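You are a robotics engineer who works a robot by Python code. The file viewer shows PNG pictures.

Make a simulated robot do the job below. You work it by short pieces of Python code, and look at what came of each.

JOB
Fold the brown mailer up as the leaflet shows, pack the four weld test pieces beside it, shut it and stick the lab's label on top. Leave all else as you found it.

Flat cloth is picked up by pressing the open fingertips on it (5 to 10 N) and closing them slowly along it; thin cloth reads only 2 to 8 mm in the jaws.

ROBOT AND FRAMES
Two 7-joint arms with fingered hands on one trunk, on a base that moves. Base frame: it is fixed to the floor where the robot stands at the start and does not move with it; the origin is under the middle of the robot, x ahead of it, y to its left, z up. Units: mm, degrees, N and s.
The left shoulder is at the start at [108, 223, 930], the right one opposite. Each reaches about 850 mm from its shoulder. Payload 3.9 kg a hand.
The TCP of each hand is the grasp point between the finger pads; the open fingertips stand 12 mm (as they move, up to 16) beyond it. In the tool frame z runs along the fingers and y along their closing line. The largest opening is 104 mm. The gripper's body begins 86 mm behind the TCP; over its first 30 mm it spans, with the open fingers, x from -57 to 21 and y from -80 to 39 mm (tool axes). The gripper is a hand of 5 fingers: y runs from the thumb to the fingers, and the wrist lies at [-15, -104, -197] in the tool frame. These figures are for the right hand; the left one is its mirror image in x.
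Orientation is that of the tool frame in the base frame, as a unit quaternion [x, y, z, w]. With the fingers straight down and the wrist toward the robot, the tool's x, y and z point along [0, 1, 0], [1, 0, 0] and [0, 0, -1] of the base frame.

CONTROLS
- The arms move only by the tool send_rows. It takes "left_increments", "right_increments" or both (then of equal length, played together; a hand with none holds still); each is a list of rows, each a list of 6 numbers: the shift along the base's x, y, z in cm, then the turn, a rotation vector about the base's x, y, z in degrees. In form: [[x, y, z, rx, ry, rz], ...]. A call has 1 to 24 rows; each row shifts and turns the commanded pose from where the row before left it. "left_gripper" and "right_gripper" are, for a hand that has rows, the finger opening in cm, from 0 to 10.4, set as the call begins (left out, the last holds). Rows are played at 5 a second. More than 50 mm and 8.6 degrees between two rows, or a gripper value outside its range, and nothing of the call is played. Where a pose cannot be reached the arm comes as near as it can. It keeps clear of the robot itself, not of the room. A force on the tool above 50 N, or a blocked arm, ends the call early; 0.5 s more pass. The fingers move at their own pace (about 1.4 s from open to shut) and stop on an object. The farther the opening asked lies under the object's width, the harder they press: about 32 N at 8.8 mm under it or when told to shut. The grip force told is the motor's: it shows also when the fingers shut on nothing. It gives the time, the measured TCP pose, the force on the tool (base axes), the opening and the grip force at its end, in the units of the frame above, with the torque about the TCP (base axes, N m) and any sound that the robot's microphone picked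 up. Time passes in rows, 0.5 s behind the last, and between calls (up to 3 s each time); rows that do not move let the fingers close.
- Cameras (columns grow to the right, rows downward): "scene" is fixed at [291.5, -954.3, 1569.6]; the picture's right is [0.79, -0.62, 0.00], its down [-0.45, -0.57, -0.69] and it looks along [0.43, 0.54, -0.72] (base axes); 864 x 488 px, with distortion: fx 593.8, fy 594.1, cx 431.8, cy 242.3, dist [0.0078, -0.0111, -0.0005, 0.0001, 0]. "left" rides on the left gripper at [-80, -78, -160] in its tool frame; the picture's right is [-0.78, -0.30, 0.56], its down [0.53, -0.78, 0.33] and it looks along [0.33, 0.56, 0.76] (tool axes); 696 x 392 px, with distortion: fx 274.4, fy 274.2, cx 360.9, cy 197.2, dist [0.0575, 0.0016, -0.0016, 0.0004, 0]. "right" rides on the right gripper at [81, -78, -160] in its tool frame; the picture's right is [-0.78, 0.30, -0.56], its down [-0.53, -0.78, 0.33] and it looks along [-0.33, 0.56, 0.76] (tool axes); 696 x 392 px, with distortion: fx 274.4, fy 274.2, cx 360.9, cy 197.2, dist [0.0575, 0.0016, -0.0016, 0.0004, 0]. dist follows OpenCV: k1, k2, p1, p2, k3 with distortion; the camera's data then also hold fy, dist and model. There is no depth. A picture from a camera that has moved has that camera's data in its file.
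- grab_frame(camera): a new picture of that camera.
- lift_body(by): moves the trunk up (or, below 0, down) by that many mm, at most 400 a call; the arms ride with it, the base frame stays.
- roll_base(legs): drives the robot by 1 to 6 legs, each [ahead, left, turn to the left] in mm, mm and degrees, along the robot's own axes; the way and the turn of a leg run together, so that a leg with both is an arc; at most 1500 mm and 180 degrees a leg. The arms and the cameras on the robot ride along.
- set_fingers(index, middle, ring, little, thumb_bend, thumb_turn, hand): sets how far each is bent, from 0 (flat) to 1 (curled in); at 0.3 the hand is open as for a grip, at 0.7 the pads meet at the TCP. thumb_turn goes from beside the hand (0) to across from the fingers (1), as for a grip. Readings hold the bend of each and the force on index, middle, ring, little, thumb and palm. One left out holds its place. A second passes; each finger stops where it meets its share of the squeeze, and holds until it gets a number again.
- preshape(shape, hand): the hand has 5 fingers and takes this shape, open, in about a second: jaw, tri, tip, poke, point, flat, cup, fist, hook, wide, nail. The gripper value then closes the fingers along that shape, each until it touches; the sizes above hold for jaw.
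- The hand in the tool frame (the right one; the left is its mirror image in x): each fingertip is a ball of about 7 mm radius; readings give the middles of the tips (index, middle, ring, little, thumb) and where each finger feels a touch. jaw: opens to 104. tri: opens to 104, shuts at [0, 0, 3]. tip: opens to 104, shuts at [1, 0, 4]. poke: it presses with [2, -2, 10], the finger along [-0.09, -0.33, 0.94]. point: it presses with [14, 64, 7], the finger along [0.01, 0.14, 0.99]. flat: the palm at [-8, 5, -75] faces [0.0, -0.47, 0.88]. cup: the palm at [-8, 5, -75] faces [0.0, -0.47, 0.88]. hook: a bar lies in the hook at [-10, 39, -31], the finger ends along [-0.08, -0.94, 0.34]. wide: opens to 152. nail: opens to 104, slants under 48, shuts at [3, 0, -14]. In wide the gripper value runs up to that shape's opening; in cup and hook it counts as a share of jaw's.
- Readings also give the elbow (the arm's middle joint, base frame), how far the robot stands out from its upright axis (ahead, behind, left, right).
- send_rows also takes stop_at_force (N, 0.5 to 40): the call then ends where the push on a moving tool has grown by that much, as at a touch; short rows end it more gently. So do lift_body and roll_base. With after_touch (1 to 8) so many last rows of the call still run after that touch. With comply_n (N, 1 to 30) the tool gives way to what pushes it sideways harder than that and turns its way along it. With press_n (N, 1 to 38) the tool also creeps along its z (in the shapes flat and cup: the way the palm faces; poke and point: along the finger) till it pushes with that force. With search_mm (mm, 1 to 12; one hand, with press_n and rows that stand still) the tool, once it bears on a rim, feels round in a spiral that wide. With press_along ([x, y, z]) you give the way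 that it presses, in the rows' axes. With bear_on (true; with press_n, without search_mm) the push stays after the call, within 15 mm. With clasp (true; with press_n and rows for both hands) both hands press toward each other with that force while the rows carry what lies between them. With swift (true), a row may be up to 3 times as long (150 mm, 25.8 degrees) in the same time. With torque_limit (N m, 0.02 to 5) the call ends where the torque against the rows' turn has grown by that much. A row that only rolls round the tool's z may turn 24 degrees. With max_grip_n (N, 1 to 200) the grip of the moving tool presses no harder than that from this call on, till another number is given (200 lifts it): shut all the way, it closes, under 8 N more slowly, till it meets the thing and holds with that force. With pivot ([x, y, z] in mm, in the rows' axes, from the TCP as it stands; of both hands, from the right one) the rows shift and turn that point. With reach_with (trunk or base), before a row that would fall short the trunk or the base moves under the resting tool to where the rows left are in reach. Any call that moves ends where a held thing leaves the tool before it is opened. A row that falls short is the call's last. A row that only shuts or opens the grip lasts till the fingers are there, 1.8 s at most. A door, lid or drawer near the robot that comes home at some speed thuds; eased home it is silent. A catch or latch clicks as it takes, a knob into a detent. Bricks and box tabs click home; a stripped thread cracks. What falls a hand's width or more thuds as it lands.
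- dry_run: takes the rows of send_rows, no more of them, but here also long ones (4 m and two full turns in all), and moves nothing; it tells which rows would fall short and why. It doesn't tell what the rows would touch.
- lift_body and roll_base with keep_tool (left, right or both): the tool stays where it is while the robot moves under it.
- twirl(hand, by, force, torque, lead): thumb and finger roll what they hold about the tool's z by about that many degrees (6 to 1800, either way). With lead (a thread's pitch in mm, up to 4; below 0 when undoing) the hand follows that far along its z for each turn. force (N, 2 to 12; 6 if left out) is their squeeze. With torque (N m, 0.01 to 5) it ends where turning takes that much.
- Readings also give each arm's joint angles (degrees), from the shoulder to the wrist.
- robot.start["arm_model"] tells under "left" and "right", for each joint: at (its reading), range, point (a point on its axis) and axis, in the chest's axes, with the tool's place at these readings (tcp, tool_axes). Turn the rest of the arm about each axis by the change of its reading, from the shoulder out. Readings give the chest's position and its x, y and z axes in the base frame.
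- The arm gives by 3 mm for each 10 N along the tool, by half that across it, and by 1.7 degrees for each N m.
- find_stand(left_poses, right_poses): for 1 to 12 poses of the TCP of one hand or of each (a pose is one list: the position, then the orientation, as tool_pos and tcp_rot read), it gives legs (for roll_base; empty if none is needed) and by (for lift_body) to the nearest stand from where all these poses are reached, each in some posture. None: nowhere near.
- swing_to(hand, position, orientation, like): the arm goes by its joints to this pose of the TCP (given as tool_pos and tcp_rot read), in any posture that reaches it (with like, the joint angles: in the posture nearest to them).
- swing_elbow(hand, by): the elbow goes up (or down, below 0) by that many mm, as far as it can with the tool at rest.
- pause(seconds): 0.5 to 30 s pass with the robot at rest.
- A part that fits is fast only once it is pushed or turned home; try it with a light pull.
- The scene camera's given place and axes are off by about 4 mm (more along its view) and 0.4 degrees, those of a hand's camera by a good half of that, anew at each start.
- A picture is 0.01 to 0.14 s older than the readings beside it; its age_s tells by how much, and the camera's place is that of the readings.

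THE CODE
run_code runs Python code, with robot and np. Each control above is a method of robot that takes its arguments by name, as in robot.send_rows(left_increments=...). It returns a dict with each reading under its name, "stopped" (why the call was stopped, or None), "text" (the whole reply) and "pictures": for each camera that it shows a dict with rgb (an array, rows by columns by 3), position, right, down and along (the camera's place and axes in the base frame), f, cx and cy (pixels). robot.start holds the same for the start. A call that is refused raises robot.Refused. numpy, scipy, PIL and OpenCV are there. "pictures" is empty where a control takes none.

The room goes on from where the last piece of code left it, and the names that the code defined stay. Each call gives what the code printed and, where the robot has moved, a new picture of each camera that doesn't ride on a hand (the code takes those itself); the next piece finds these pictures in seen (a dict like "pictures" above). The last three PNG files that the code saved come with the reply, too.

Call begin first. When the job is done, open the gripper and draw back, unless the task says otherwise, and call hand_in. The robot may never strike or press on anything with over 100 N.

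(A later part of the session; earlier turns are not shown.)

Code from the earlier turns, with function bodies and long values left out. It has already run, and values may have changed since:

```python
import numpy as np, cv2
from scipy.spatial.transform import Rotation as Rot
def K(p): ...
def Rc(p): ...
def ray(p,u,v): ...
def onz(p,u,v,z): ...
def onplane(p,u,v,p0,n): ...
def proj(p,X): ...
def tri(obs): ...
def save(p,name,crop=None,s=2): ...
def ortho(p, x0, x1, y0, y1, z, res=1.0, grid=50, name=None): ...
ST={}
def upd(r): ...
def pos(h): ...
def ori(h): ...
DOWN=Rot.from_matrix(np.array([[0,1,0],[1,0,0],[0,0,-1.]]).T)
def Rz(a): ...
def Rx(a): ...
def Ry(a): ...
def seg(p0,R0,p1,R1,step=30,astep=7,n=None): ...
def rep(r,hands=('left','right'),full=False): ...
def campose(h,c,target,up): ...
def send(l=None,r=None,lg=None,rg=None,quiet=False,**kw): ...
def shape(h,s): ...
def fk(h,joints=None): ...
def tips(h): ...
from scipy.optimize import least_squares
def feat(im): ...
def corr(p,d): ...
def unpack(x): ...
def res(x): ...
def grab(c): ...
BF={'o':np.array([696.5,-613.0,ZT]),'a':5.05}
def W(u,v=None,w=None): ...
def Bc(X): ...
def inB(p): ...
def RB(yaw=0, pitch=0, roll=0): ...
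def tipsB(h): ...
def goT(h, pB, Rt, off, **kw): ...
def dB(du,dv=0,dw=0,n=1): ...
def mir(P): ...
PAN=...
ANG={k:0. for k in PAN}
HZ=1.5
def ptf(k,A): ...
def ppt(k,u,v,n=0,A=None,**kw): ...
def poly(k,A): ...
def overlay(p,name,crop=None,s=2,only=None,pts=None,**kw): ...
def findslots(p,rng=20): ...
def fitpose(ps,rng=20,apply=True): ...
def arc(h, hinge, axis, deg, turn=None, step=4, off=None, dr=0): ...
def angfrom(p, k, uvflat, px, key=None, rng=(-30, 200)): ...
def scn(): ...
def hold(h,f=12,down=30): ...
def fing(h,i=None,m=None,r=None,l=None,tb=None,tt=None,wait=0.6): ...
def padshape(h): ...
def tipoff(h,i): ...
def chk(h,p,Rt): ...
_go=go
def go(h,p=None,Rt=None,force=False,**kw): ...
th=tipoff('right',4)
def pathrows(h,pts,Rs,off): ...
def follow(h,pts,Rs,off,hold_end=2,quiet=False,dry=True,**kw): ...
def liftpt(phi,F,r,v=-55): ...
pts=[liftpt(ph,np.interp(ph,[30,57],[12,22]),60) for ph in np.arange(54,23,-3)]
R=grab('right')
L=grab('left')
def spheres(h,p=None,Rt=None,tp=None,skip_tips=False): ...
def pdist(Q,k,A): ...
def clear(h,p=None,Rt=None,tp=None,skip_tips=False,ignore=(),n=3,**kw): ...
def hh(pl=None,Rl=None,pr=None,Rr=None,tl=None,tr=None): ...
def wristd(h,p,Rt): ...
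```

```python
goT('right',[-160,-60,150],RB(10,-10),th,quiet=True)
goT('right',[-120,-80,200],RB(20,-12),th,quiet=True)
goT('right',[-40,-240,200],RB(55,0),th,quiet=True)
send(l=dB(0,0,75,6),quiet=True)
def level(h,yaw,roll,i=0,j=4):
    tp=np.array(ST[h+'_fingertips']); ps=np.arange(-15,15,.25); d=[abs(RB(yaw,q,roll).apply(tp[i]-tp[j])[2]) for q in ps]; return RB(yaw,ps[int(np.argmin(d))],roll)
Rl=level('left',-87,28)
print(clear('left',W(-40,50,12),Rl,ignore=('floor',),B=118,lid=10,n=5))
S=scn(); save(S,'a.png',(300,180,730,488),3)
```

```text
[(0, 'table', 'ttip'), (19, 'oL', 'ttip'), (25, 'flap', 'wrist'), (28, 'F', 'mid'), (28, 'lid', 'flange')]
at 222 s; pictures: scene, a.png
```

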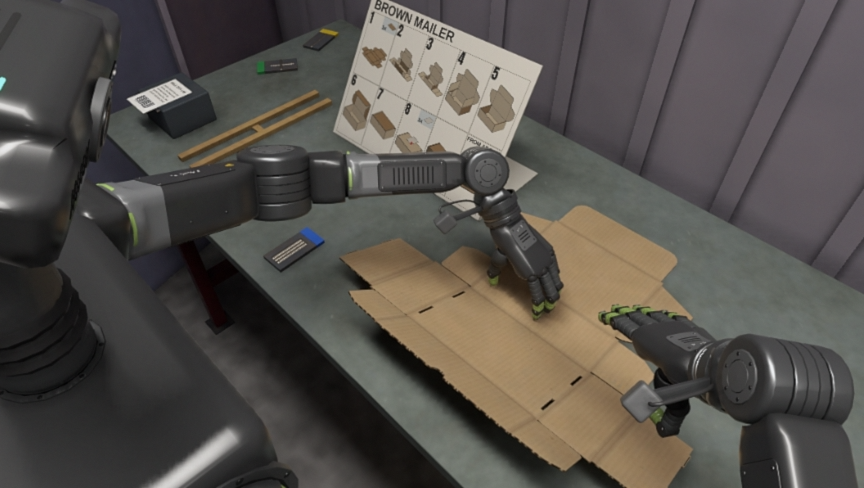

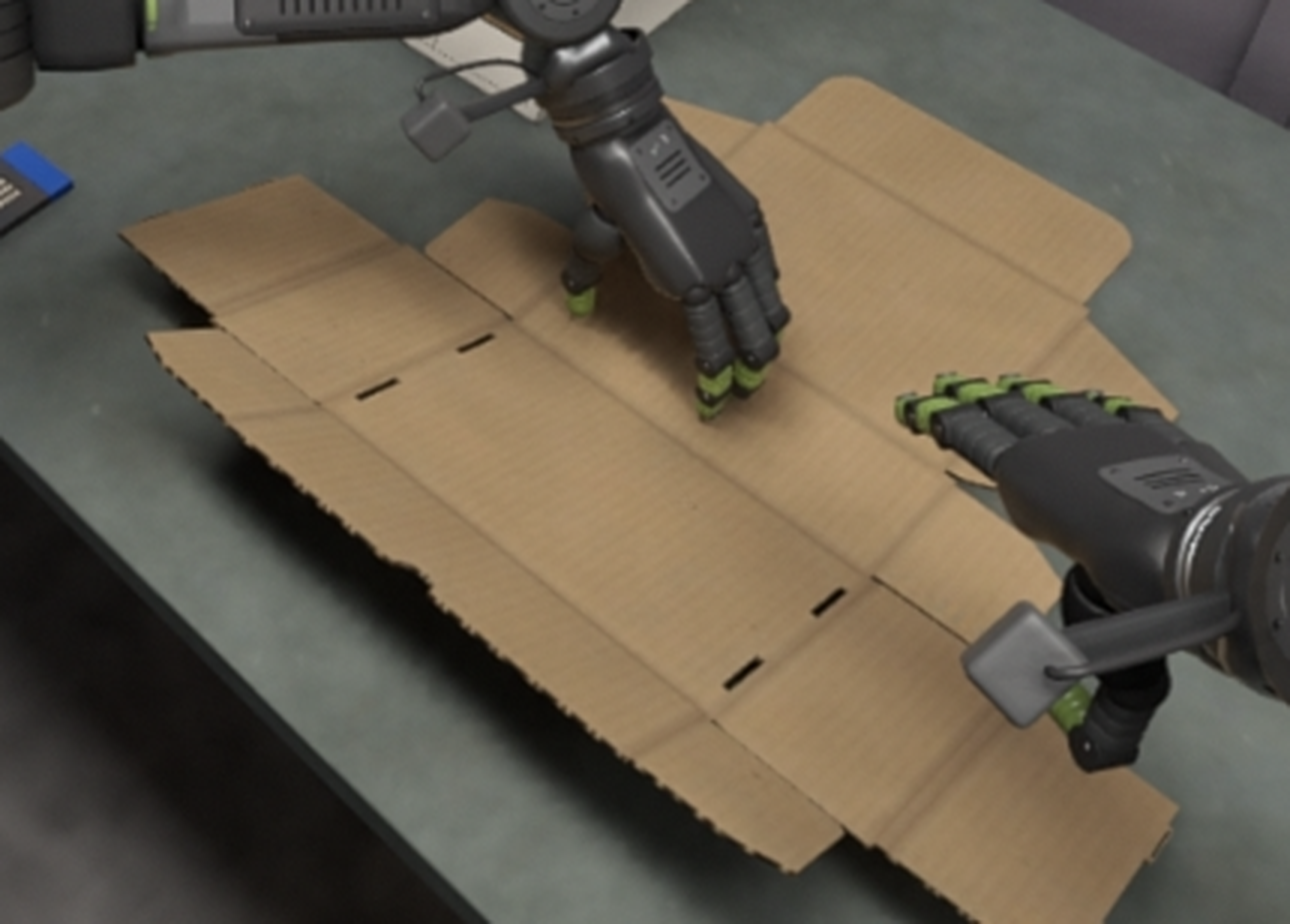

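```python
print(ST['text']); print(tipsB('left'))
```

```text
clock: 222.1
left_tool_pos: [774.2, -556.2, 798.1]
left_tcp_rot: [0.998, 0.069, -0.002, -0.004]
left_force: [0.7, -0.8, 0.3]
left_ft_torque: [0.01, 0.0, -0.01]
left_finger_gap: 81.5
left_gripper_force: 0.1
left_shape: jaw
left_bend: [0.39, 0.39, 0.39, 0.4, 0.38, 0.98]
left_finger forces: [0.0, 0.1, 0.0, 0.0, 0.0, 0.1]
left_fingertips: [[-5.6, 46.6, 3.6], [11.2, 46.9, 3.9], [26.9, 47.0, -1.0], [41.6, 49.0, -14.6], [-0.8, -48.1, 3.1]]
left_joint angles: [69.2, 11.8, -71.1, 49.2, 96.1, -65.2, -62.8]
left_elbow: [500.7, -327.1, 1036.3]
right_tool_pos: [681.6, -836.2, 963.7]
right_tcp_rot: [0.236, 0.972, -0.001, -0.001]
right_force: [-0.7, -0.1, -0.1]
right_ft_torque: [0.02, 0.01, 0.01]
right_finger_gap: 110.2
right_gripper_force: 0.0
right_shape: fingers
right_bend: [0.01, 0.0, 0.0, 0.0, 0.4, 1.0]
right_finger forces: [0.0, 0.0, 0.0, 0.1, 0.1, 0.1]
right_fingertips: [[11.2, 96.8, -24.6], [-10.2, 106.1, -19.2], [-33.3, 97.8, -23.0], [-53.1, 76.8, -37.3], [0.7, -27.8, -14.8]]
right_joint angles: [58.7, 65.9, -46.7, 110.4, 92.5, -70.0, -18.4]
right_elbow: [426.4, -1126.0, 1083.3]
left joints allow a turn about the tool's z of: [20.0, -170.0]
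trunk travel left (down, up): [-275.0, 117.0]
robot x, y, heading: [208.4, -630.6, 6.8]
stands out: [633.0, 381.0, 347.0, 595.0]
chest position: [197.0, -636.2, 1159.9]
chest axes: [[0.9917, 0.1175, -0.0522], [-0.1175, 0.9931, 0.0016], [0.052, 0.0045, 0.9986]]
stops so far: 1
stopped in row 3 (left hand): the held thing left the tool; the commanded pose is now the measured one
[[103.2  -0.2  13.1]
 [120.   -0.4  12.8]
 [135.8  -0.6  17.6]
 [150.5  -2.6  31.2]
 [107.9  94.5  14.4]]
at 222 s; pictures: none, as the robot has not moved
```

```python
def lift(h,du,dv,dw,step=12):
    tgt=pos(h)+Rz(BF['a']).apply([du,dv,dw])
    for i in range(3):
        r=_go(h,tgt,step=step,quiet=True)
        if not r['stopped']: break
        if 'held thing' not in r['stopped']: raise RuntimeError(r['stopped'])
    return r
lift('left',-10,0,80)
go('left',W(-30,50,110),Rl,quiet=True); print(tipsB('left')[[0,4]])
pts=[(-30,50,65),(-34,50,45),(-38,50,30),(-40,50,22)]
follow('left',pts,Rl,np.zeros(3),stop_at_force=4)
hold('left',22,16)
S=scn(); L=grab('left'); fitpose([S,L],15); overlay(S,'a.png',(300,100,730,488),3,B=25); overlay(L,'b.png',B=25)
```

```text
[[-28.9   3.  102.9]
 [-29.9  97.8 102.5]]
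t=230 stopped=None
  left pos [ 625.7 -573.7  804.2] F [-0.9 -0.1  0.6] gap 81.6 gf 0.1 ff [0.0, 0.0, 0.0, 0.1, 0.1, 0.0]
  right pos [ 681.3 -835.9  963.6] F [0.7 1.  0.1] gap 110.2 gf 0.1 ff [0.0, 0.0, 0.0, 0.1, 0.0, 0.0]
  TEXT: left joints allow a turn about the tool's z of: [230.0, -120.0] | stops so far: 1
  point at [-40.7  49.4  23.2]
t=234 stopped=None
  left pos [ 624.7 -572.9  794.3] F [-3.6  3.2 22.9] gap 78.1 gf 0.1 ff [11.0, 0.1, 0.0, 0.0, 12.7, 0.1]
  TEXT: left joints allow a turn about the tool's z of: [230.0, -110.0] | stops so far: 1
[[-42.2   3.5   9.5]
 [-27.4   4.2  17. ]
 [-16.    5.2  28.9]
 [ -9.5   4.2  47.9]
 [-41.8  99.1  10.2]]
fit n=4 shift [ 0.   0.6 -0. ] res 1.4
{'o': array([ 672.7, -616.4,  781. ]), 'a': np.float64(7.835738003456246)}
at 234 s; pictures: scene, a.png, b.png
```

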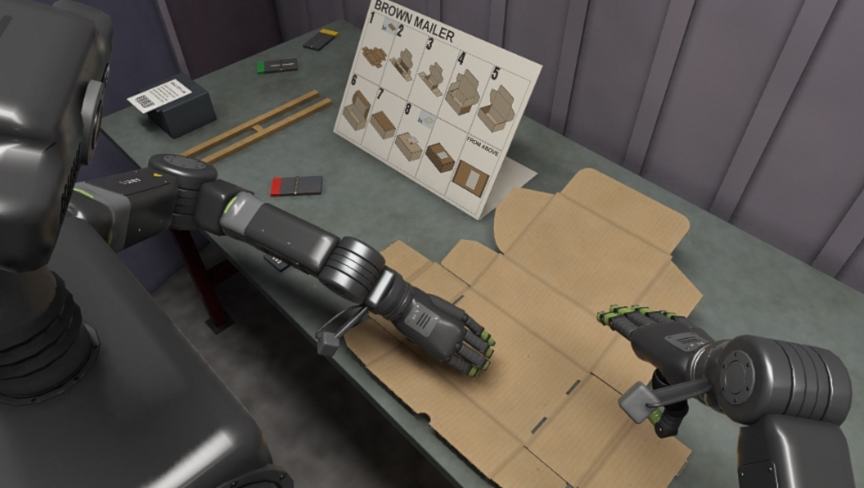

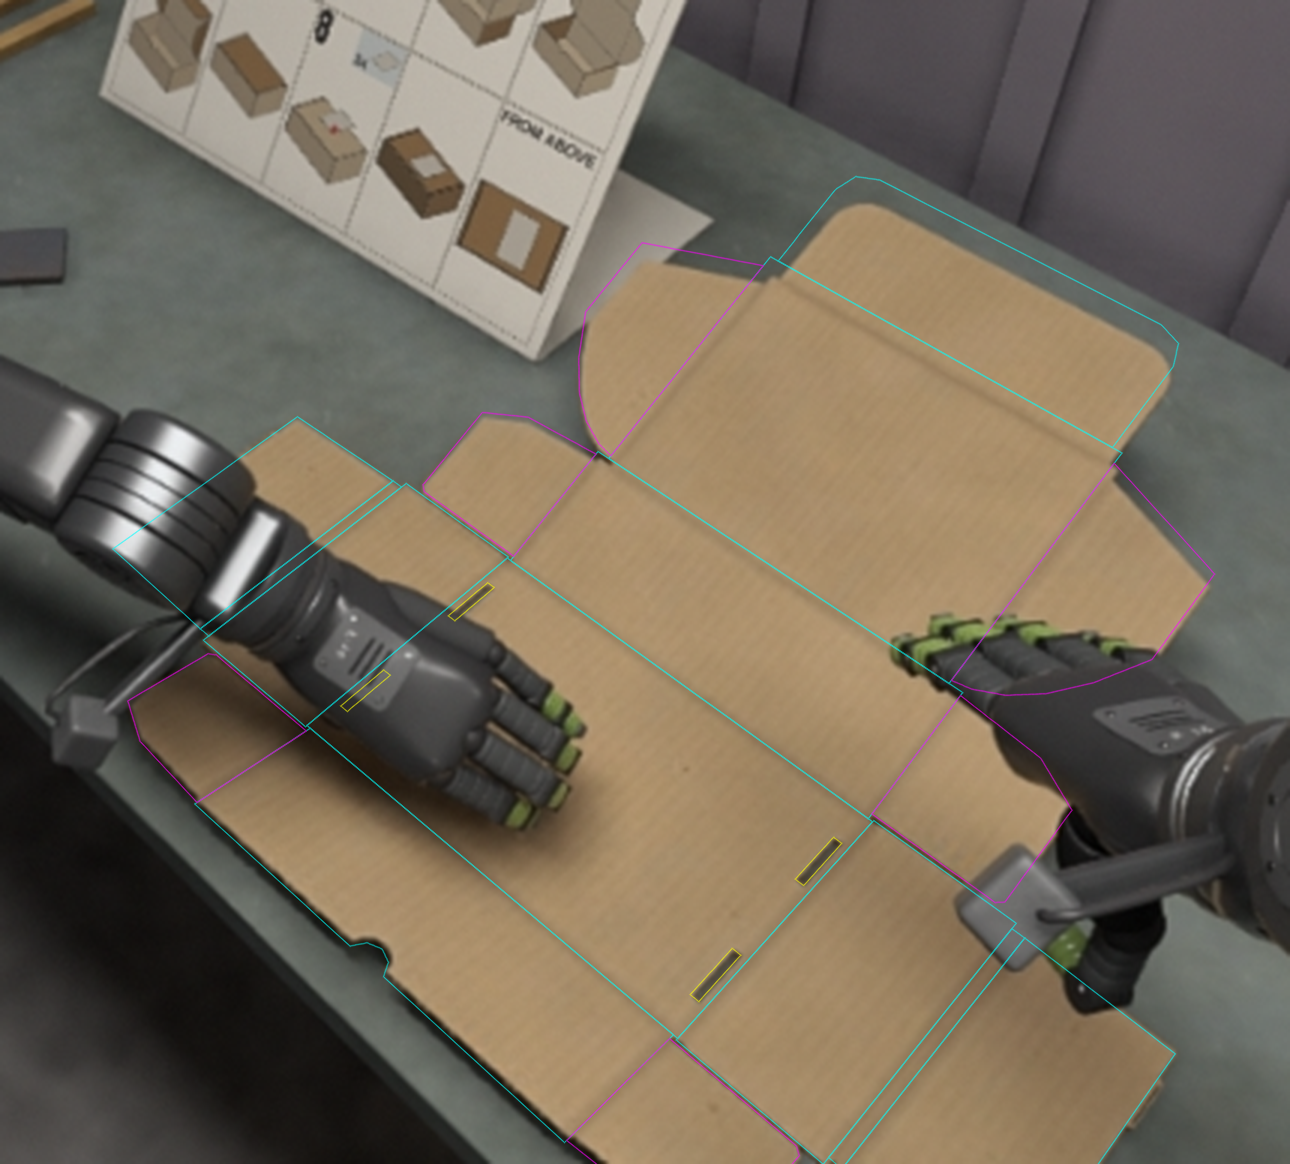

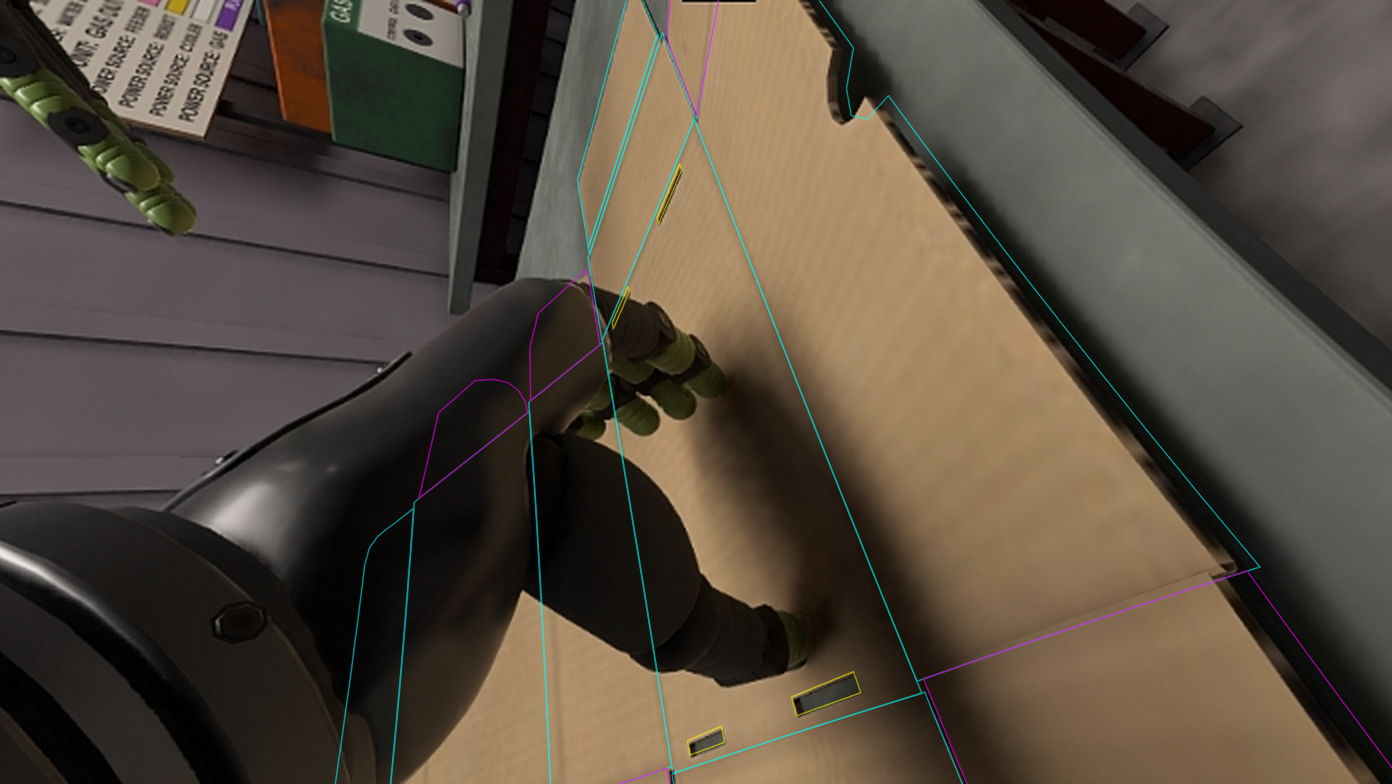

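```python
ANG.update(B=24,lid=-4,F=17)
r=shape('right','jaw'); upd(robot.pause(seconds=1.2)); JAWR=np.array(ST['right_fingertips']); print(JAWR)
def Rpush(n,c,beta=25):
    # right or left hand: palm normal n, finger chord c (blank frame); beta = angle of the chord from tool z
    n=np.array(n,float); n/=np.linalg.norm(n); c=np.array(c,float); c-=n*(c@n); c/=np.linalg.norm(c); b=np.radians(beta)
    y=np.sin(b)*c-np.cos(b)*n; z=np.cos(b)*c+np.sin(b)*n
    return Rz(BF['a'])*Rot.from_matrix(np.array([np.cross(y,z),y,z]).T)
def lidpose(Bang,lid,v=-105,uf=225,gap=8.5,skew=0,beta=25,roll=0):
    q=ppt('lid',uf,v,-gap,B=Bang,lid=lid); t=np.radians(Bang+lid+roll); n=np.array([-np.sin(t),0,np.cos(t)]); rad=np.array([np.cos(t),0,np.sin(t)])
    c=np.array([0,1,0])*np.cos(np.radians(skew))+rad*np.sin(np.radians(skew))
    return q,Rpush(n,c,beta)
mid=JAWR[1]
for skew in(0,15,30):
  for Bang,lid,v,gap in[(24,-4,-220,18),(24,-4,-105,18),(40,5,-105,8.5),(70,8,-105,8.5),(95,10,-105,8.5),(116,10,-105,8.5)]:
    q,Rt=lidpose(Bang,lid,v,gap=gap,skew=skew); p=W(q)-Rt.apply(mid)
    print(skew,Bang,q,wristd('right',p,Rt),clear('right',p,Rt,skip_tips=True,B=Bang,lid=lid),hh(pr=p,Rr=Rt))
```

```text
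[[  6.2  59.6   2.8]
 [-10.6  60.1   4.2]
 [-28.7  59.9  -0.1]
 [-43.   58.2 -19.9]
 [  0.  -60.3   1.9]]
0 24 [ 220.2 -220.    39.8] 755 [(13, 'table', 'pip'), (50, 'wR', 'mid'), (76, 'eBR', 'mid')] (297, 'tip', 'tip')
0 24 [ 220.2 -105.    39.8] 718 [(5, 'wR', 'mcp'), (12, 'lid', 'mid'), (13, 'table', 'pip')] (226, 'tip', 'tip')
0 40 [ 193.  -105.    93.5] 660 [(-3, 'wR', 'prox'), (6, 'lid', 'mid'), (29, 'eBR', 'pip')] (208, 'tip', 'tip')
0 70 [ 128.5 -105.   139.4] 585 [(-3, 'wR', 'prox'), (6, 'lid', 'mid'), (29, 'eBR', 'pip')] (175, 'tip', 'tip')
0 95 [  63.3 -105.   147.2] 542 [(-3, 'wR', 'prox'), (6, 'lid', 'mid'), (29, 'eBR', 'pip')] (144, 'tip', 'tip')
0 116 [  12.2 -105.   131.9] 528 [(-3, 'wR', 'prox'), (6, 'lid', 'mid'), (29, 'eBR', 'pip')] (113, 'pip', 'tip')
15 24 [ 220.2 -220.    39.8] 710 [(9, 'table', 'mcp'), (50, 'wR', 'mid'), (64, 'eBR', 'mid')] (293, 'tip', 'tip')
15 24 [ 220.2 -105.    39.8] 671 [(6, 'wR', 'prox'), (9, 'table', 'mcp'), (12, 'eBR', 'mcp')] (219, 'tip', 'tip')
15 40 [ 193.  -105.    93.5] 636 [(-3, 'wR', 'prox'), (6, 'lid', 'mid'), (9, 'eBR', 'mcp')] (204, 'tip', 'tip')
15 70 [ 128.5 -105.   139.4] 599 [(-3, 'wR', 'prox'), (6, 'lid', 'mid'), (9, 'eBR', 'mcp')] (172, 'tip', 'tip')
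15 95 [  63.3 -105.   147.2] 584 [(-3, 'wR', 'prox'), (6, 'lid', 'mid'), (9, 'eBR', 'mcp')] (141, 'tip', 'tip')
15 116 [  12.2 -105.   131.9] 583 [(-14, 'table', 'wrist'), (-3, 'wR', 'prox'), (6, 'lid', 'mid')] (111, 'pip', 'tip')
30 24 [ 220.2 -220.    39.8] 663 [(2, 'table', 'mcp'), (49, 'wR', 'mid'), (51, 'iR', 'palm')] (286, 'tip', 'tip')
30 24 [ 220.2 -105.    39.8] 627 [(-14, 'eBR', 'palm'), (2, 'table', 'mcp'), (6, 'wR', 'prox')] (210, 'tip', 'mid')
30 40 [ 193.  -105.    93.5] 615 [(-8, 'eBR', 'palm'), (-5, 'table', 'wrist'), (-3, 'wR', 'prox')] (197, 'tip', 'mid')
30 70 [ 128.5 -105.   139.4] 613 [(-26, 'table', 'wrist'), (-12, 'iR', 'wrist'), (-9, 'eBR', 'palm')] (164, 'pip', 'ttip')
30 95 [  63.3 -105.   147.2] 622 [(-47, 'table', 'wrist'), (-21, 'iR', 'wrist'), (-10, 'eBR', 'palm')] (138, 'tip', 'tip')
30 116 [  12.2 -105.   131.9] 632 [(-62, 'table', 'wrist'), (-21, 'iR', 'flange'), (-10, 'eBR', 'palm')] (107, 'pip', 'tip')
at 236 s; pictures: scene
```

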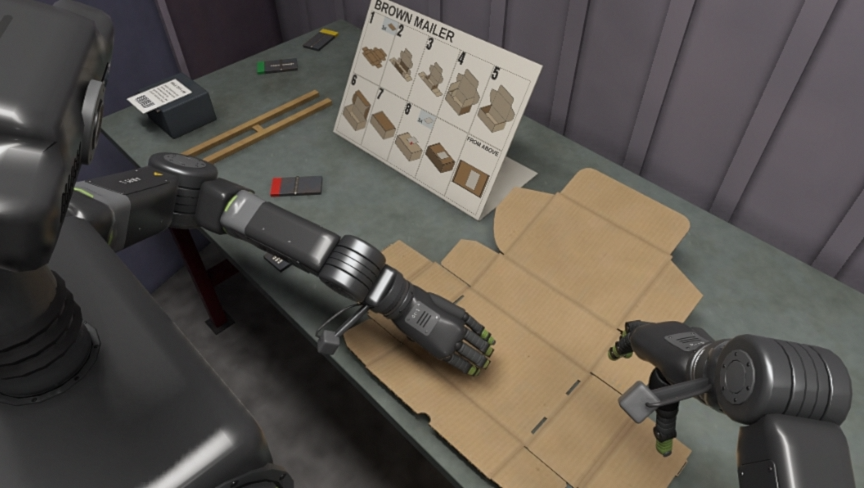

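```python
lift('left',0,0,12,step=4)
go('right',W(130,-330,170),RB(65,20))
r=upd(robot.roll_base(legs=[[26,-134,0],[0,0,28]],keep_tool='both')); rep(r,full=True); print(ST['robot x, y, heading'])
r=upd(robot.lift_body(by=-60,keep_tool='both')); rep(r); print(fk('right')[1],fk('left')[1])
for Bang,lid,v,gap in[(24,-4,-205,18),(24,-4,-105,18),(70,8,-105,8.5),(116,10,-105,8.5)]:
    q,Rt=lidpose(Bang,lid,v,gap=gap,skew=8); p=W(q)-Rt.apply(mid); print(wristd('right',p,Rt))
print(tipsB('left'))
```

```text
t=239 stopped=None
  right pos [ 848.1 -923.8  950.4] F [ 0.3  0.  -0.1] gap 103.5 gf 0.1 ff [0.0, 0.0, 0.0, 0.0, 0.0, 0.1]
  TEXT: right joints allow a turn about the tool's z of: [200.0, -10.0] | stops so far: 1
t=246 stopped=None
  left pos [ 625.2 -572.7  795.9] F [ 0.9 -0.3  0.7] gap 80.0 gf 0.1 ff [0.4, 0.0, 0.0, 0.1, 0.1, 0.0]
    q [0.966, 0.095, 0.242, -0.009] elbow [289.8, -300.0, 1036.3] joints [68.3, 28.7, -92.8, 101.1, 75.7, -34.3, -54.0]
  right pos [ 847.3 -926.4  950.4] F [-0.8 -0.6 -0.6] gap 103.5 gf 0.1 ff [0.1, 0.1, 0.0, 0.0, 0.1, 0.0]
    q [0.15, 0.973, 0.171, 0.025] elbow [562.0, -1214.5, 1218.4] joints [35.2, 104.3, -55.3, 98.6, 165.0, -37.5, -85.8]
  TEXT: stops so far: 1
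[252.3, -766.0, 34.5]
t=248 stopped=None
  left pos [ 624.7 -572.7  797. ] F [0.6 0.1 0.1] gap 80.0 gf 0.1 ff [0.1, 0.0, 0.1, 0.0, 0.0, 0.0]
  right pos [ 847.1 -926.6  950.5] F [ 0.2 -0.6  0.7] gap 103.5 gf 0.0 ff [0.0, 0.0, 0.0, 0.0, 0.0, 0.1]
  TEXT: stops so far: 1
[ 413.3 -927.5 1096.4] [ 160.  -560.3 1096.5]
546
521
418
388
[[-42.9   2.7  10.8]
 [-27.5   3.7  19.1]
 [-16.    4.5  30.8]
 [ -9.4   3.3  49.8]
 [-43.7  98.   12.8]]
at 248 s; pictures: scene
```

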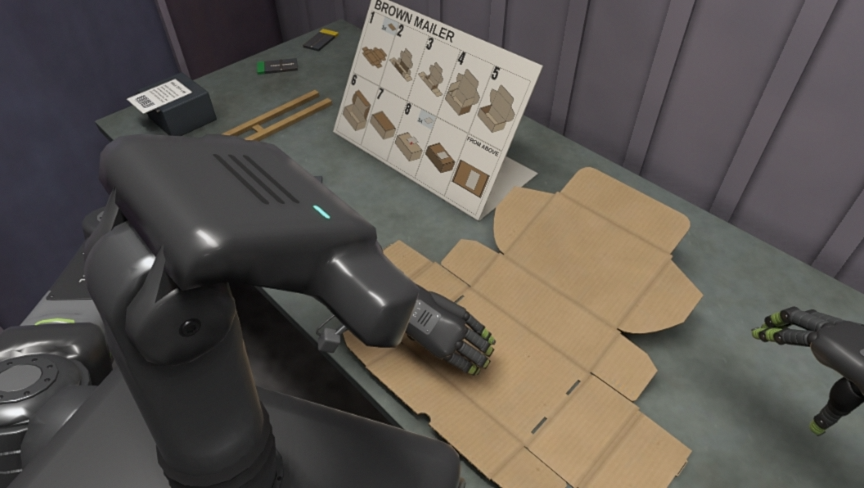

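```python
hold('left',22,10)
q,Rt=lidpose(24,-4,-215,gap=18,skew=8); p=W(q)-Rt.apply(mid)+[0,0,70]
print(chk('right',p,Rt)); print(ST['right_joint angles'])
def ik(h,p,Rt,j0=None,tries=30,seed=0):
    m=robot.start['arm_model'][h]; lo,hi=np.array(m['range']).T; Cc=Rot.from_matrix(np.array(ST['chest axes']).T); cp=np.array(ST['chest position'])
    pc=Cc.inv().apply(p-cp); Rc_=(Cc.inv()*Rt).as_matrix(); T0=np.array(m['tool_axes']).T; Pp=np.array(m['point']); Ax=np.array(m['axis']); Ax=Ax/np.linalg.norm(Ax,axis=1)[:,None]; at=np.array(m['at'])
    def f(j):
        M=np.eye(3); t=np.zeros(3); Ms=Rot.from_rotvec(Ax*np.radians(j-at)[:,None]).as_matrix()
        for i in range(7): t=M@(Pp[i]-Ms[i]@Pp[i])+t; M=M@Ms[i]
        return np.r_[M@m['tcp']+t-pc,100*(M@T0-Rc_).ravel()]
    rs=np.random.RandomState(seed); out=[]
    for k in range(tries):
        s=np.clip(j0,lo+1,hi-1) if (k==0 and j0 is not None) else lo+(hi-lo)*(0.15+.7*rs.rand(7))
        o=least_squares(f,s,bounds=(lo,hi),max_nfev=60)
        if np.linalg.norm(o.fun)<2: out.append((round(float(np.minimum(o.x-lo,hi-o.x).min())),o.x.round(0),fk(h,o.x)[3].round(0)))
    return sorted(out,key=lambda x:-x[0])
for s in ik('right',p,Rt,ST['right_joint angles'])[:8]: print(s)
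q2,R2=lidpose(116,10,-105,skew=0); 
for s in ik('right',W(q2)-R2.apply(mid),R2)[:5]: print(s)
```

```text
t=251 stopped=None
  left pos [ 625.8 -574.3  795.3] F [-2.7  2.1 22.7] gap 79.4 gf 0.0 ff [12.1, 0.0, 0.0, 0.0, 10.5, 0.0]
  TEXT: left joints allow a turn about the tool's z of: [210.0, -130.0] | stops so far: 1
[[-41.2   1.   10.4]
 [-26.4   2.   17.8]
 [-15.1   3.   29.6]
 [ -8.7   1.9  48.7]
 [-40.2  96.8  10.7]]
every row is in reach
right fingertips at the last pose, as now bent (base frame): [[936.0, -799.0, 896.0], [920.0, -797.0, 890.0], [905.0, -801.0, 883.0], [893.0, -819.0, 871.0], [895.0, -855.0, 992.0]]
[42.7, 111.3, -53.0, 101.8, 163.7, -42.1, -78.8]
(53, array([  14.,   68.,   -9.,   74.,  -28.,   62., -112.]), array([  613., -1156.,   976.]))
(51, array([  22.,   76.,  -27.,   74.,  -13.,   60., -121.]), array([  623., -1163.,  1014.]))
(50, array([  13.,   64.,   -3.,   74.,  -34.,   65., -108.]), array([  609., -1149.,   958.]))
(48, array([  13.,   60.,    3.,   74.,  -41.,   67., -105.]), array([  605., -1139.,   939.]))
(47, array([  13.,   59.,    5.,   74.,  -44.,   68., -103.]), array([  604., -1135.,   931.]))
(46, array([  32.,   79.,  -43.,   74.,   -5.,   59., -126.]), array([  630., -1163.,  1034.]))
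(45, array([  14.,   56.,    8.,   74.,  -48.,   70., -101.]), array([  602., -1128.,   921.]))
(44, array([  38.,   80.,  -51.,   74.,   -2.,   59., -128.]), array([  633., -1163.,  1042.]))
(26, array([  3.,  88., -44., 118.,  42.,  48.,  69.]), array([  607., -1189.,  1072.]))
(26, array([ -8.,  10.,  33., 118., 110., -77., -16.]), array([  399., -1019.,   782.]))
(26, array([  47.,   89.,  -89.,  118., -136.,  -49., -112.]), array([  611., -1186.,  1076.]))
(26, array([-13.,  18.,  28., 118., 116., -67., -20.]), array([  405., -1068.,   800.]))
(26, array([  -4.,   88.,  -38.,  118., -138.,  -48., -111.]), array([  605., -1190.,  1070.]))
at 251 s; pictures: scene
```

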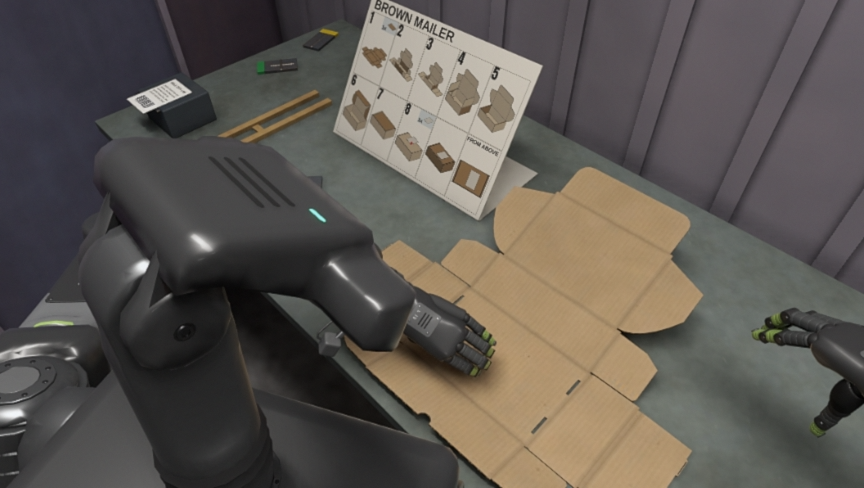

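```python
from scipy.spatial.transform import Slerp
def interp(h,p,Rt,n=8):
    sl=Slerp([0,1],Rot.concatenate([ori(h),Rt])); return [(pos(h)+(np.array(p)-pos(h))*t,sl(t)) for t in np.linspace(0,1,n+1)[1:]]
def pathclear(h,p,Rt,n=8,ignore=(),**kw):
    best=[]
    for a,b in interp(h,p,Rt,n):
        c=clear(h,a,b,ignore=ignore,n=1,**kw)[0]; d=hh(**({'pl':a,'Rl':b} if h=='left' else {'pr':a,'Rr':b})); best.append((c,d))
    return min(b[0] for b in best),min(b[1] for b in best)
print(pathclear('right',p,Rt),np.degrees((Rt*ori('right').inv()).magnitude()))
for a,b in interp('right',p,Rt,4):
    go('right',a,b,quiet=True); print(ST['right_elbow'],ST['right_joint angles'],fk('right')[5])
    if ST['right_elbow'][2]<900: break
R=grab('right'); overlay(R,'a.png')
```

```text
((50, 'wR', 'tip'), (295, 'tip', 'tip')) 155.64145346750212
[600.9, -1196.0, 1119.3] [42.6, 95.5, -44.3, 85.1, 151.7, -59.1, -34.5] [  876.7 -1083.   1083. ]
[632.8, -1168.1, 1067.0] [43.1, 83.7, -42.0, 72.1, 152.0, -69.4, -2.0] [  917.9 -1082.6  1031.3]
[641.4, -1158.2, 1043.3] [40.8, 79.3, -44.3, 68.4, 161.6, -68.9, 26.9] [  922.  -1075.7   979.3]
[620.9, -1163.0, 1007.9] [17.5, 75.0, -21.1, 75.9, 165.0, -59.0, 60.4] [  893.  -1053.1   938.3]
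at 258 s; pictures: scene, a.png
```

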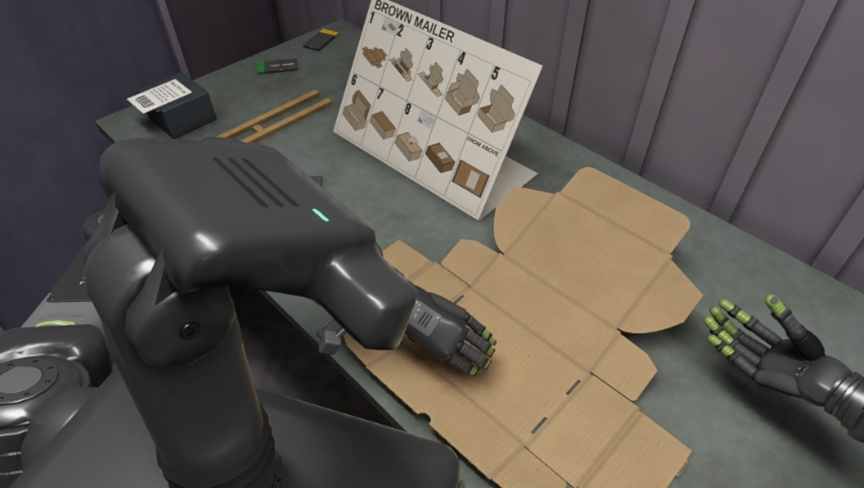

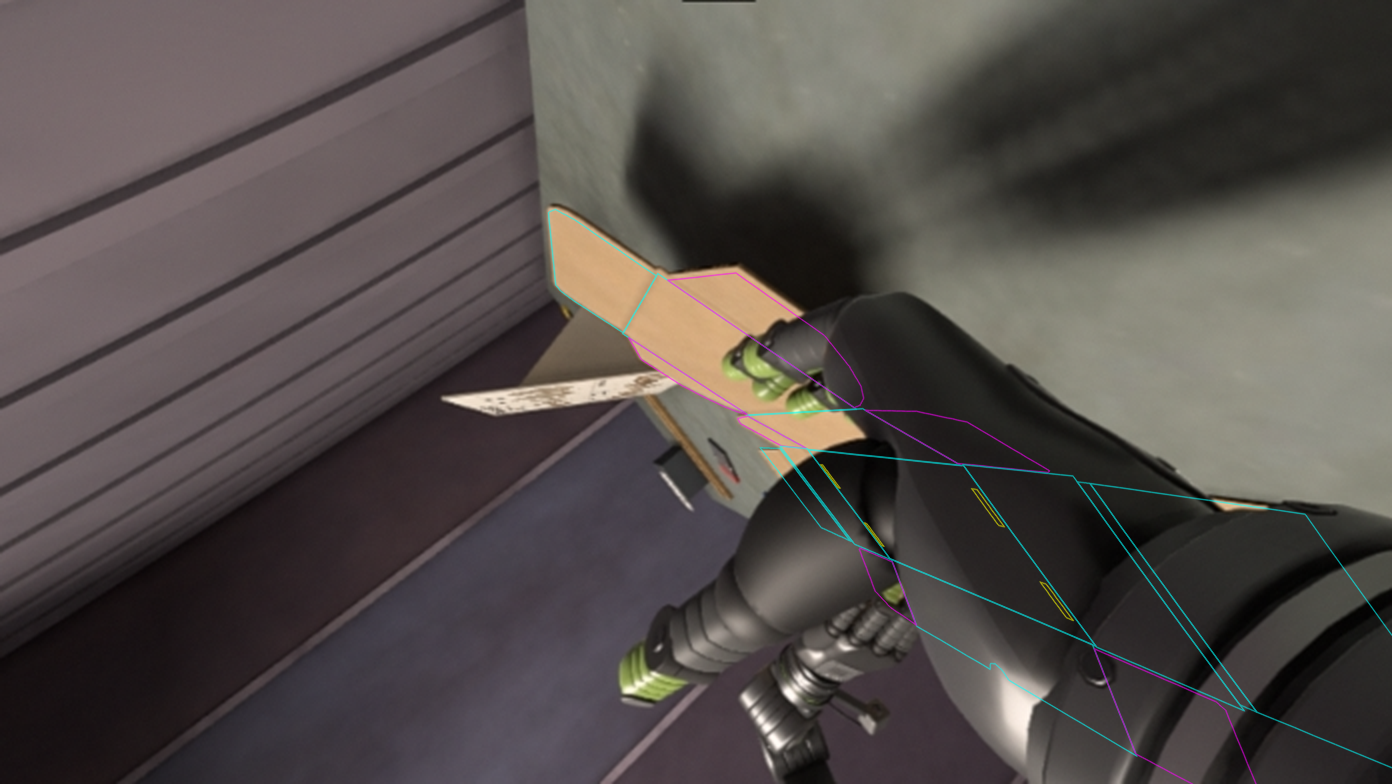

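```python
q,Rt=lidpose(24,-4,-215,uf=232,gap=19,skew=4); p=W(q)-Rt.apply(mid); print(clear('right',p,Rt))
go('right',p,Rt,step=10,stop_at_force=4); print(ST['right_elbow'],tipsB('right'))
q,Rt=lidpose(24,-4,-105,uf=232,gap=17,skew=4)
r=follow('right',[q],Rt,mid,stop_at_force=4); print(ST['right_elbow'])
R=grab('right'); overlay(R,'a.png')
if not r['stopped']:
    PR=[lidpose(b,np.interp(b,[24,45],[-4,8]),uf=np.interp(b,[24,60],[232,220]),skew=np.interp(b,[24,60],[4,0])) for b in np.arange(28,71,4)]
    follow('right',[x[0] for x in PR],[x[1] for x in PR],mid); print(ST['right_elbow'],ST['right_joint angles'])
    S=scn(); overlay(S,'b.png',(300,60,780,488),2.5,B=68,lid=8)
```

```text
[(13, 'table', 'pip'), (29, 'wR', 'tip'), (68, 'eBR', 'tip')]
t=261 stopped=None
  right pos [ 920.4 -828.   874.4] F [0.8 0.9 0. ] gap 103.5 gf 0.0 ff [0.0, 0.0, 0.1, 0.0, 0.1, 0.0]
  TEXT: right joints allow a turn about the tool's z of: [40.0, -120.0] | stops so far: 1
[628.8, -1117.2, 937.5] [[ 242.3 -216.2   46.5]
 [ 226.7 -213.6   40.9]
 [ 210.  -216.2   33.1]
 [ 197.7 -233.8   21.4]
 [ 196.6 -266.8  144. ]]
t=266 stopped=None
  left pos [ 627.1 -573.4  795.8] F [-2.1  0.6 20.7] gap 81.9 gf 0.0 ff [9.7, 0.0, 0.0, 0.1, 12.5, 0.1]
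  right pos [ 906.7 -721.5  876.8] F [-0.3 -0.9 -0.2] gap 103.5 gf 0.2 ff [0.1, 0.0, 0.0, 0.0, 0.1, 0.1]
  TEXT: right joints allow a turn about the tool's z of: [50.0, -130.0] | stops so far: 1
  point at [ 227.6 -106.2   43.3]
[635.6, -1078.8, 906.1]
t=269 stopped=None
  left pos [ 626.6 -573.2  795.6] F [-2.9  1.4 21.3] gap 82.3 gf 0.0 ff [10.5, 0.0, 0.1, 0.0, 11.2, 0.1]
  right pos [ 774.8 -739.1  937.5] F [2.  0.3 0.2] gap 100.7 gf 0.2 ff [1.1, 0.7, 0.1, 0.0, 0.0, 0.0]
  TEXT: right joints allow a turn about the tool's z of: [140.0, -120.0] | stops so far: 1
  point at [ 133.  -106.2  133.5]
[548.7, -1139.3, 880.6] [-1.8, 49.3, 11.1, 105.2, 127.7, -48.7, 29.9]
at 269 s; pictures: scene, a.png, b.png
```

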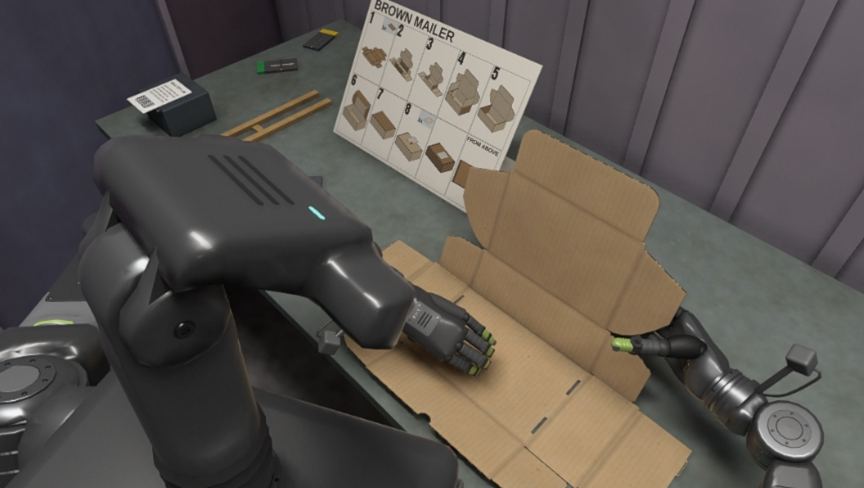

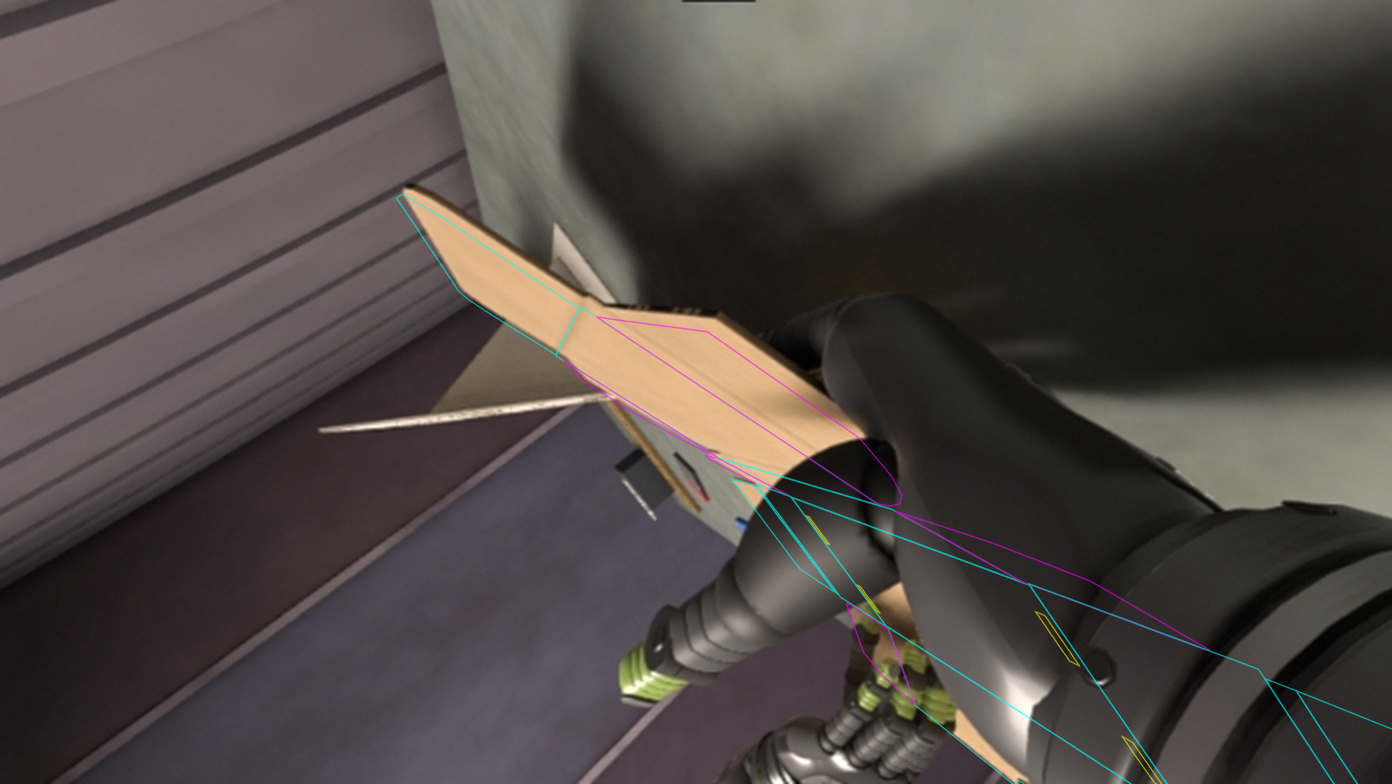

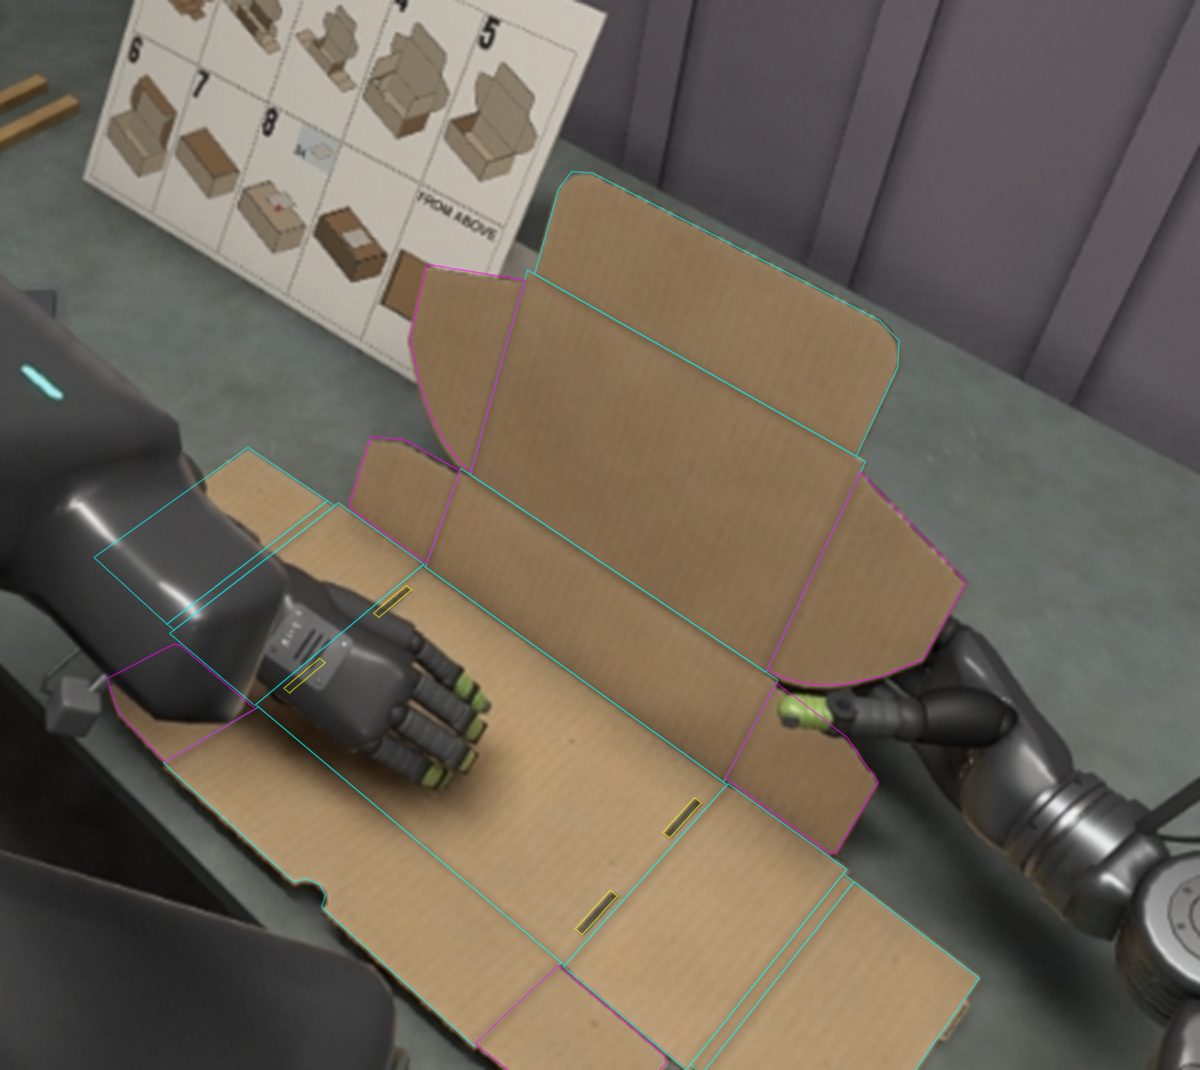

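```python
r=upd(robot.swing_elbow(hand='right',by=140)); rep(r,['right'],True)
def lidarc(b0,b1,st=4,lid=None,**kw):
    bs=np.linspace(b0,b1,max(2,int(abs(b1-b0)/st)+1))[1:]
    PR=[lidpose(b,8 if lid is None else lid,uf=220,roll=-max(0,b-85)*0.5) for b in bs]
    r=follow('right',[x[0] for x in PR],[x[1] for x in PR],mid,**kw); print(ST['right_elbow'],ST['right_joint angles']); return r
lidarc(68,92)
if ST['right_elbow'][2]>900:
    lidarc(92,112); S=scn(); overlay(S,'a.png',(300,60,780,488),2.5,B=112,lid=8)
    lidarc(112,76); S=scn(); overlay(S,'b.png',(300,60,780,488),2.5,B=87,lid=0)
```

```text
t=271 stopped=None
  right pos [ 775.  -739.   937.7] F [1.  1.  0.1] gap 101.6 gf 0.0 ff [1.6, 0.1, 0.0, 0.0, 0.1, 0.0]
    q [-0.387, -0.548, -0.284, 0.685] elbow [585.7, -1177.2, 977.8] joints [-4.2, 69.1, -3.7, 105.3, 162.0, -36.1, 4.1]
  TEXT: right hand out of reach, approached as far as the arm can: row 1 | stops so far: 1
t=273 stopped=None
  left pos [ 627.8 -574.1  795.4] F [-1.4  2.3 19.8] gap 77.5 gf 0.0 ff [11.5, 0.0, 0.1, 0.0, 9.1, 0.1]
  right pos [ 709.4 -746.7  926.9] F [ 1.6 -1.1 -1. ] gap 101.2 gf 0.1 ff [1.3, 0.0, 0.1, 0.1, 0.0, 0.0]
  TEXT: right joints allow a turn about the tool's z of: [150.0, -170.0] | stops so far: 1
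  point at [  72.1 -104.8  141.3]
[516.1, -1181.2, 917.5] [-18.6, 54.5, 13.4, 115.9, 145.5, -37.7, -6.4]
t=275 stopped=None
  left pos [ 627.8 -573.8  795.5] F [-0.9  2.5 21. ] gap 77.8 gf 0.0 ff [11.8, 0.1, 0.0, 0.0, 8.9, 0.1]
  right pos [ 663.5 -753.   909.4] F [-0.4 -0.3  1. ] gap 101.6 gf 0.1 ff [1.1, 0.0, 0.0, 0.1, 0.0, 0.1]
  TEXT: right joints allow a turn about the tool's z of: [170.0, -170.0] | the right forearm leant on something, up to 25 N | stops so far: 1
[458.9, -1172.3, 883.0] [-24.2, 43.2, 18.1, 121.0, 137.3, -42.3, -14.3]
t=277 stopped=stopped in row 8 (right hand): the arm was blocked (forearm on something outside); the commanded pose is now the measured one
  left pos [ 625.4 -571.9  795.7] F [-0.6 -1.  22.3] gap 77.9 gf 0.1 ff [9.8, 0.1, 0.1, 0.0, 13.2, 0.1]
  right pos [ 715.7 -744.9  927. ] F [ 0.5 -0.6  1.3] gap 101.6 gf 0.1 ff [0.4, 0.1, 0.0, 0.1, 0.0, 0.1]
  TEXT: right joints allow a turn about the tool's z of: [140.0, -160.0] | the right forearm leant on something, up to 48 N | hardest press of base, trunk or arm so far: 39 N | stops so far: 2 | stopped in row 8 (right hand): the arm was blocked (forearm on something outside); the commanded pose is now the measured one
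[518.8, -1173.0, 907.3] [-15.4, 52.5, 13.5, 113.7, 140.9, -40.7, -0.7]
at 277 s; hardest press of base, trunk or arm so far: 39 N; pictures: scene, a.png, b.png
```

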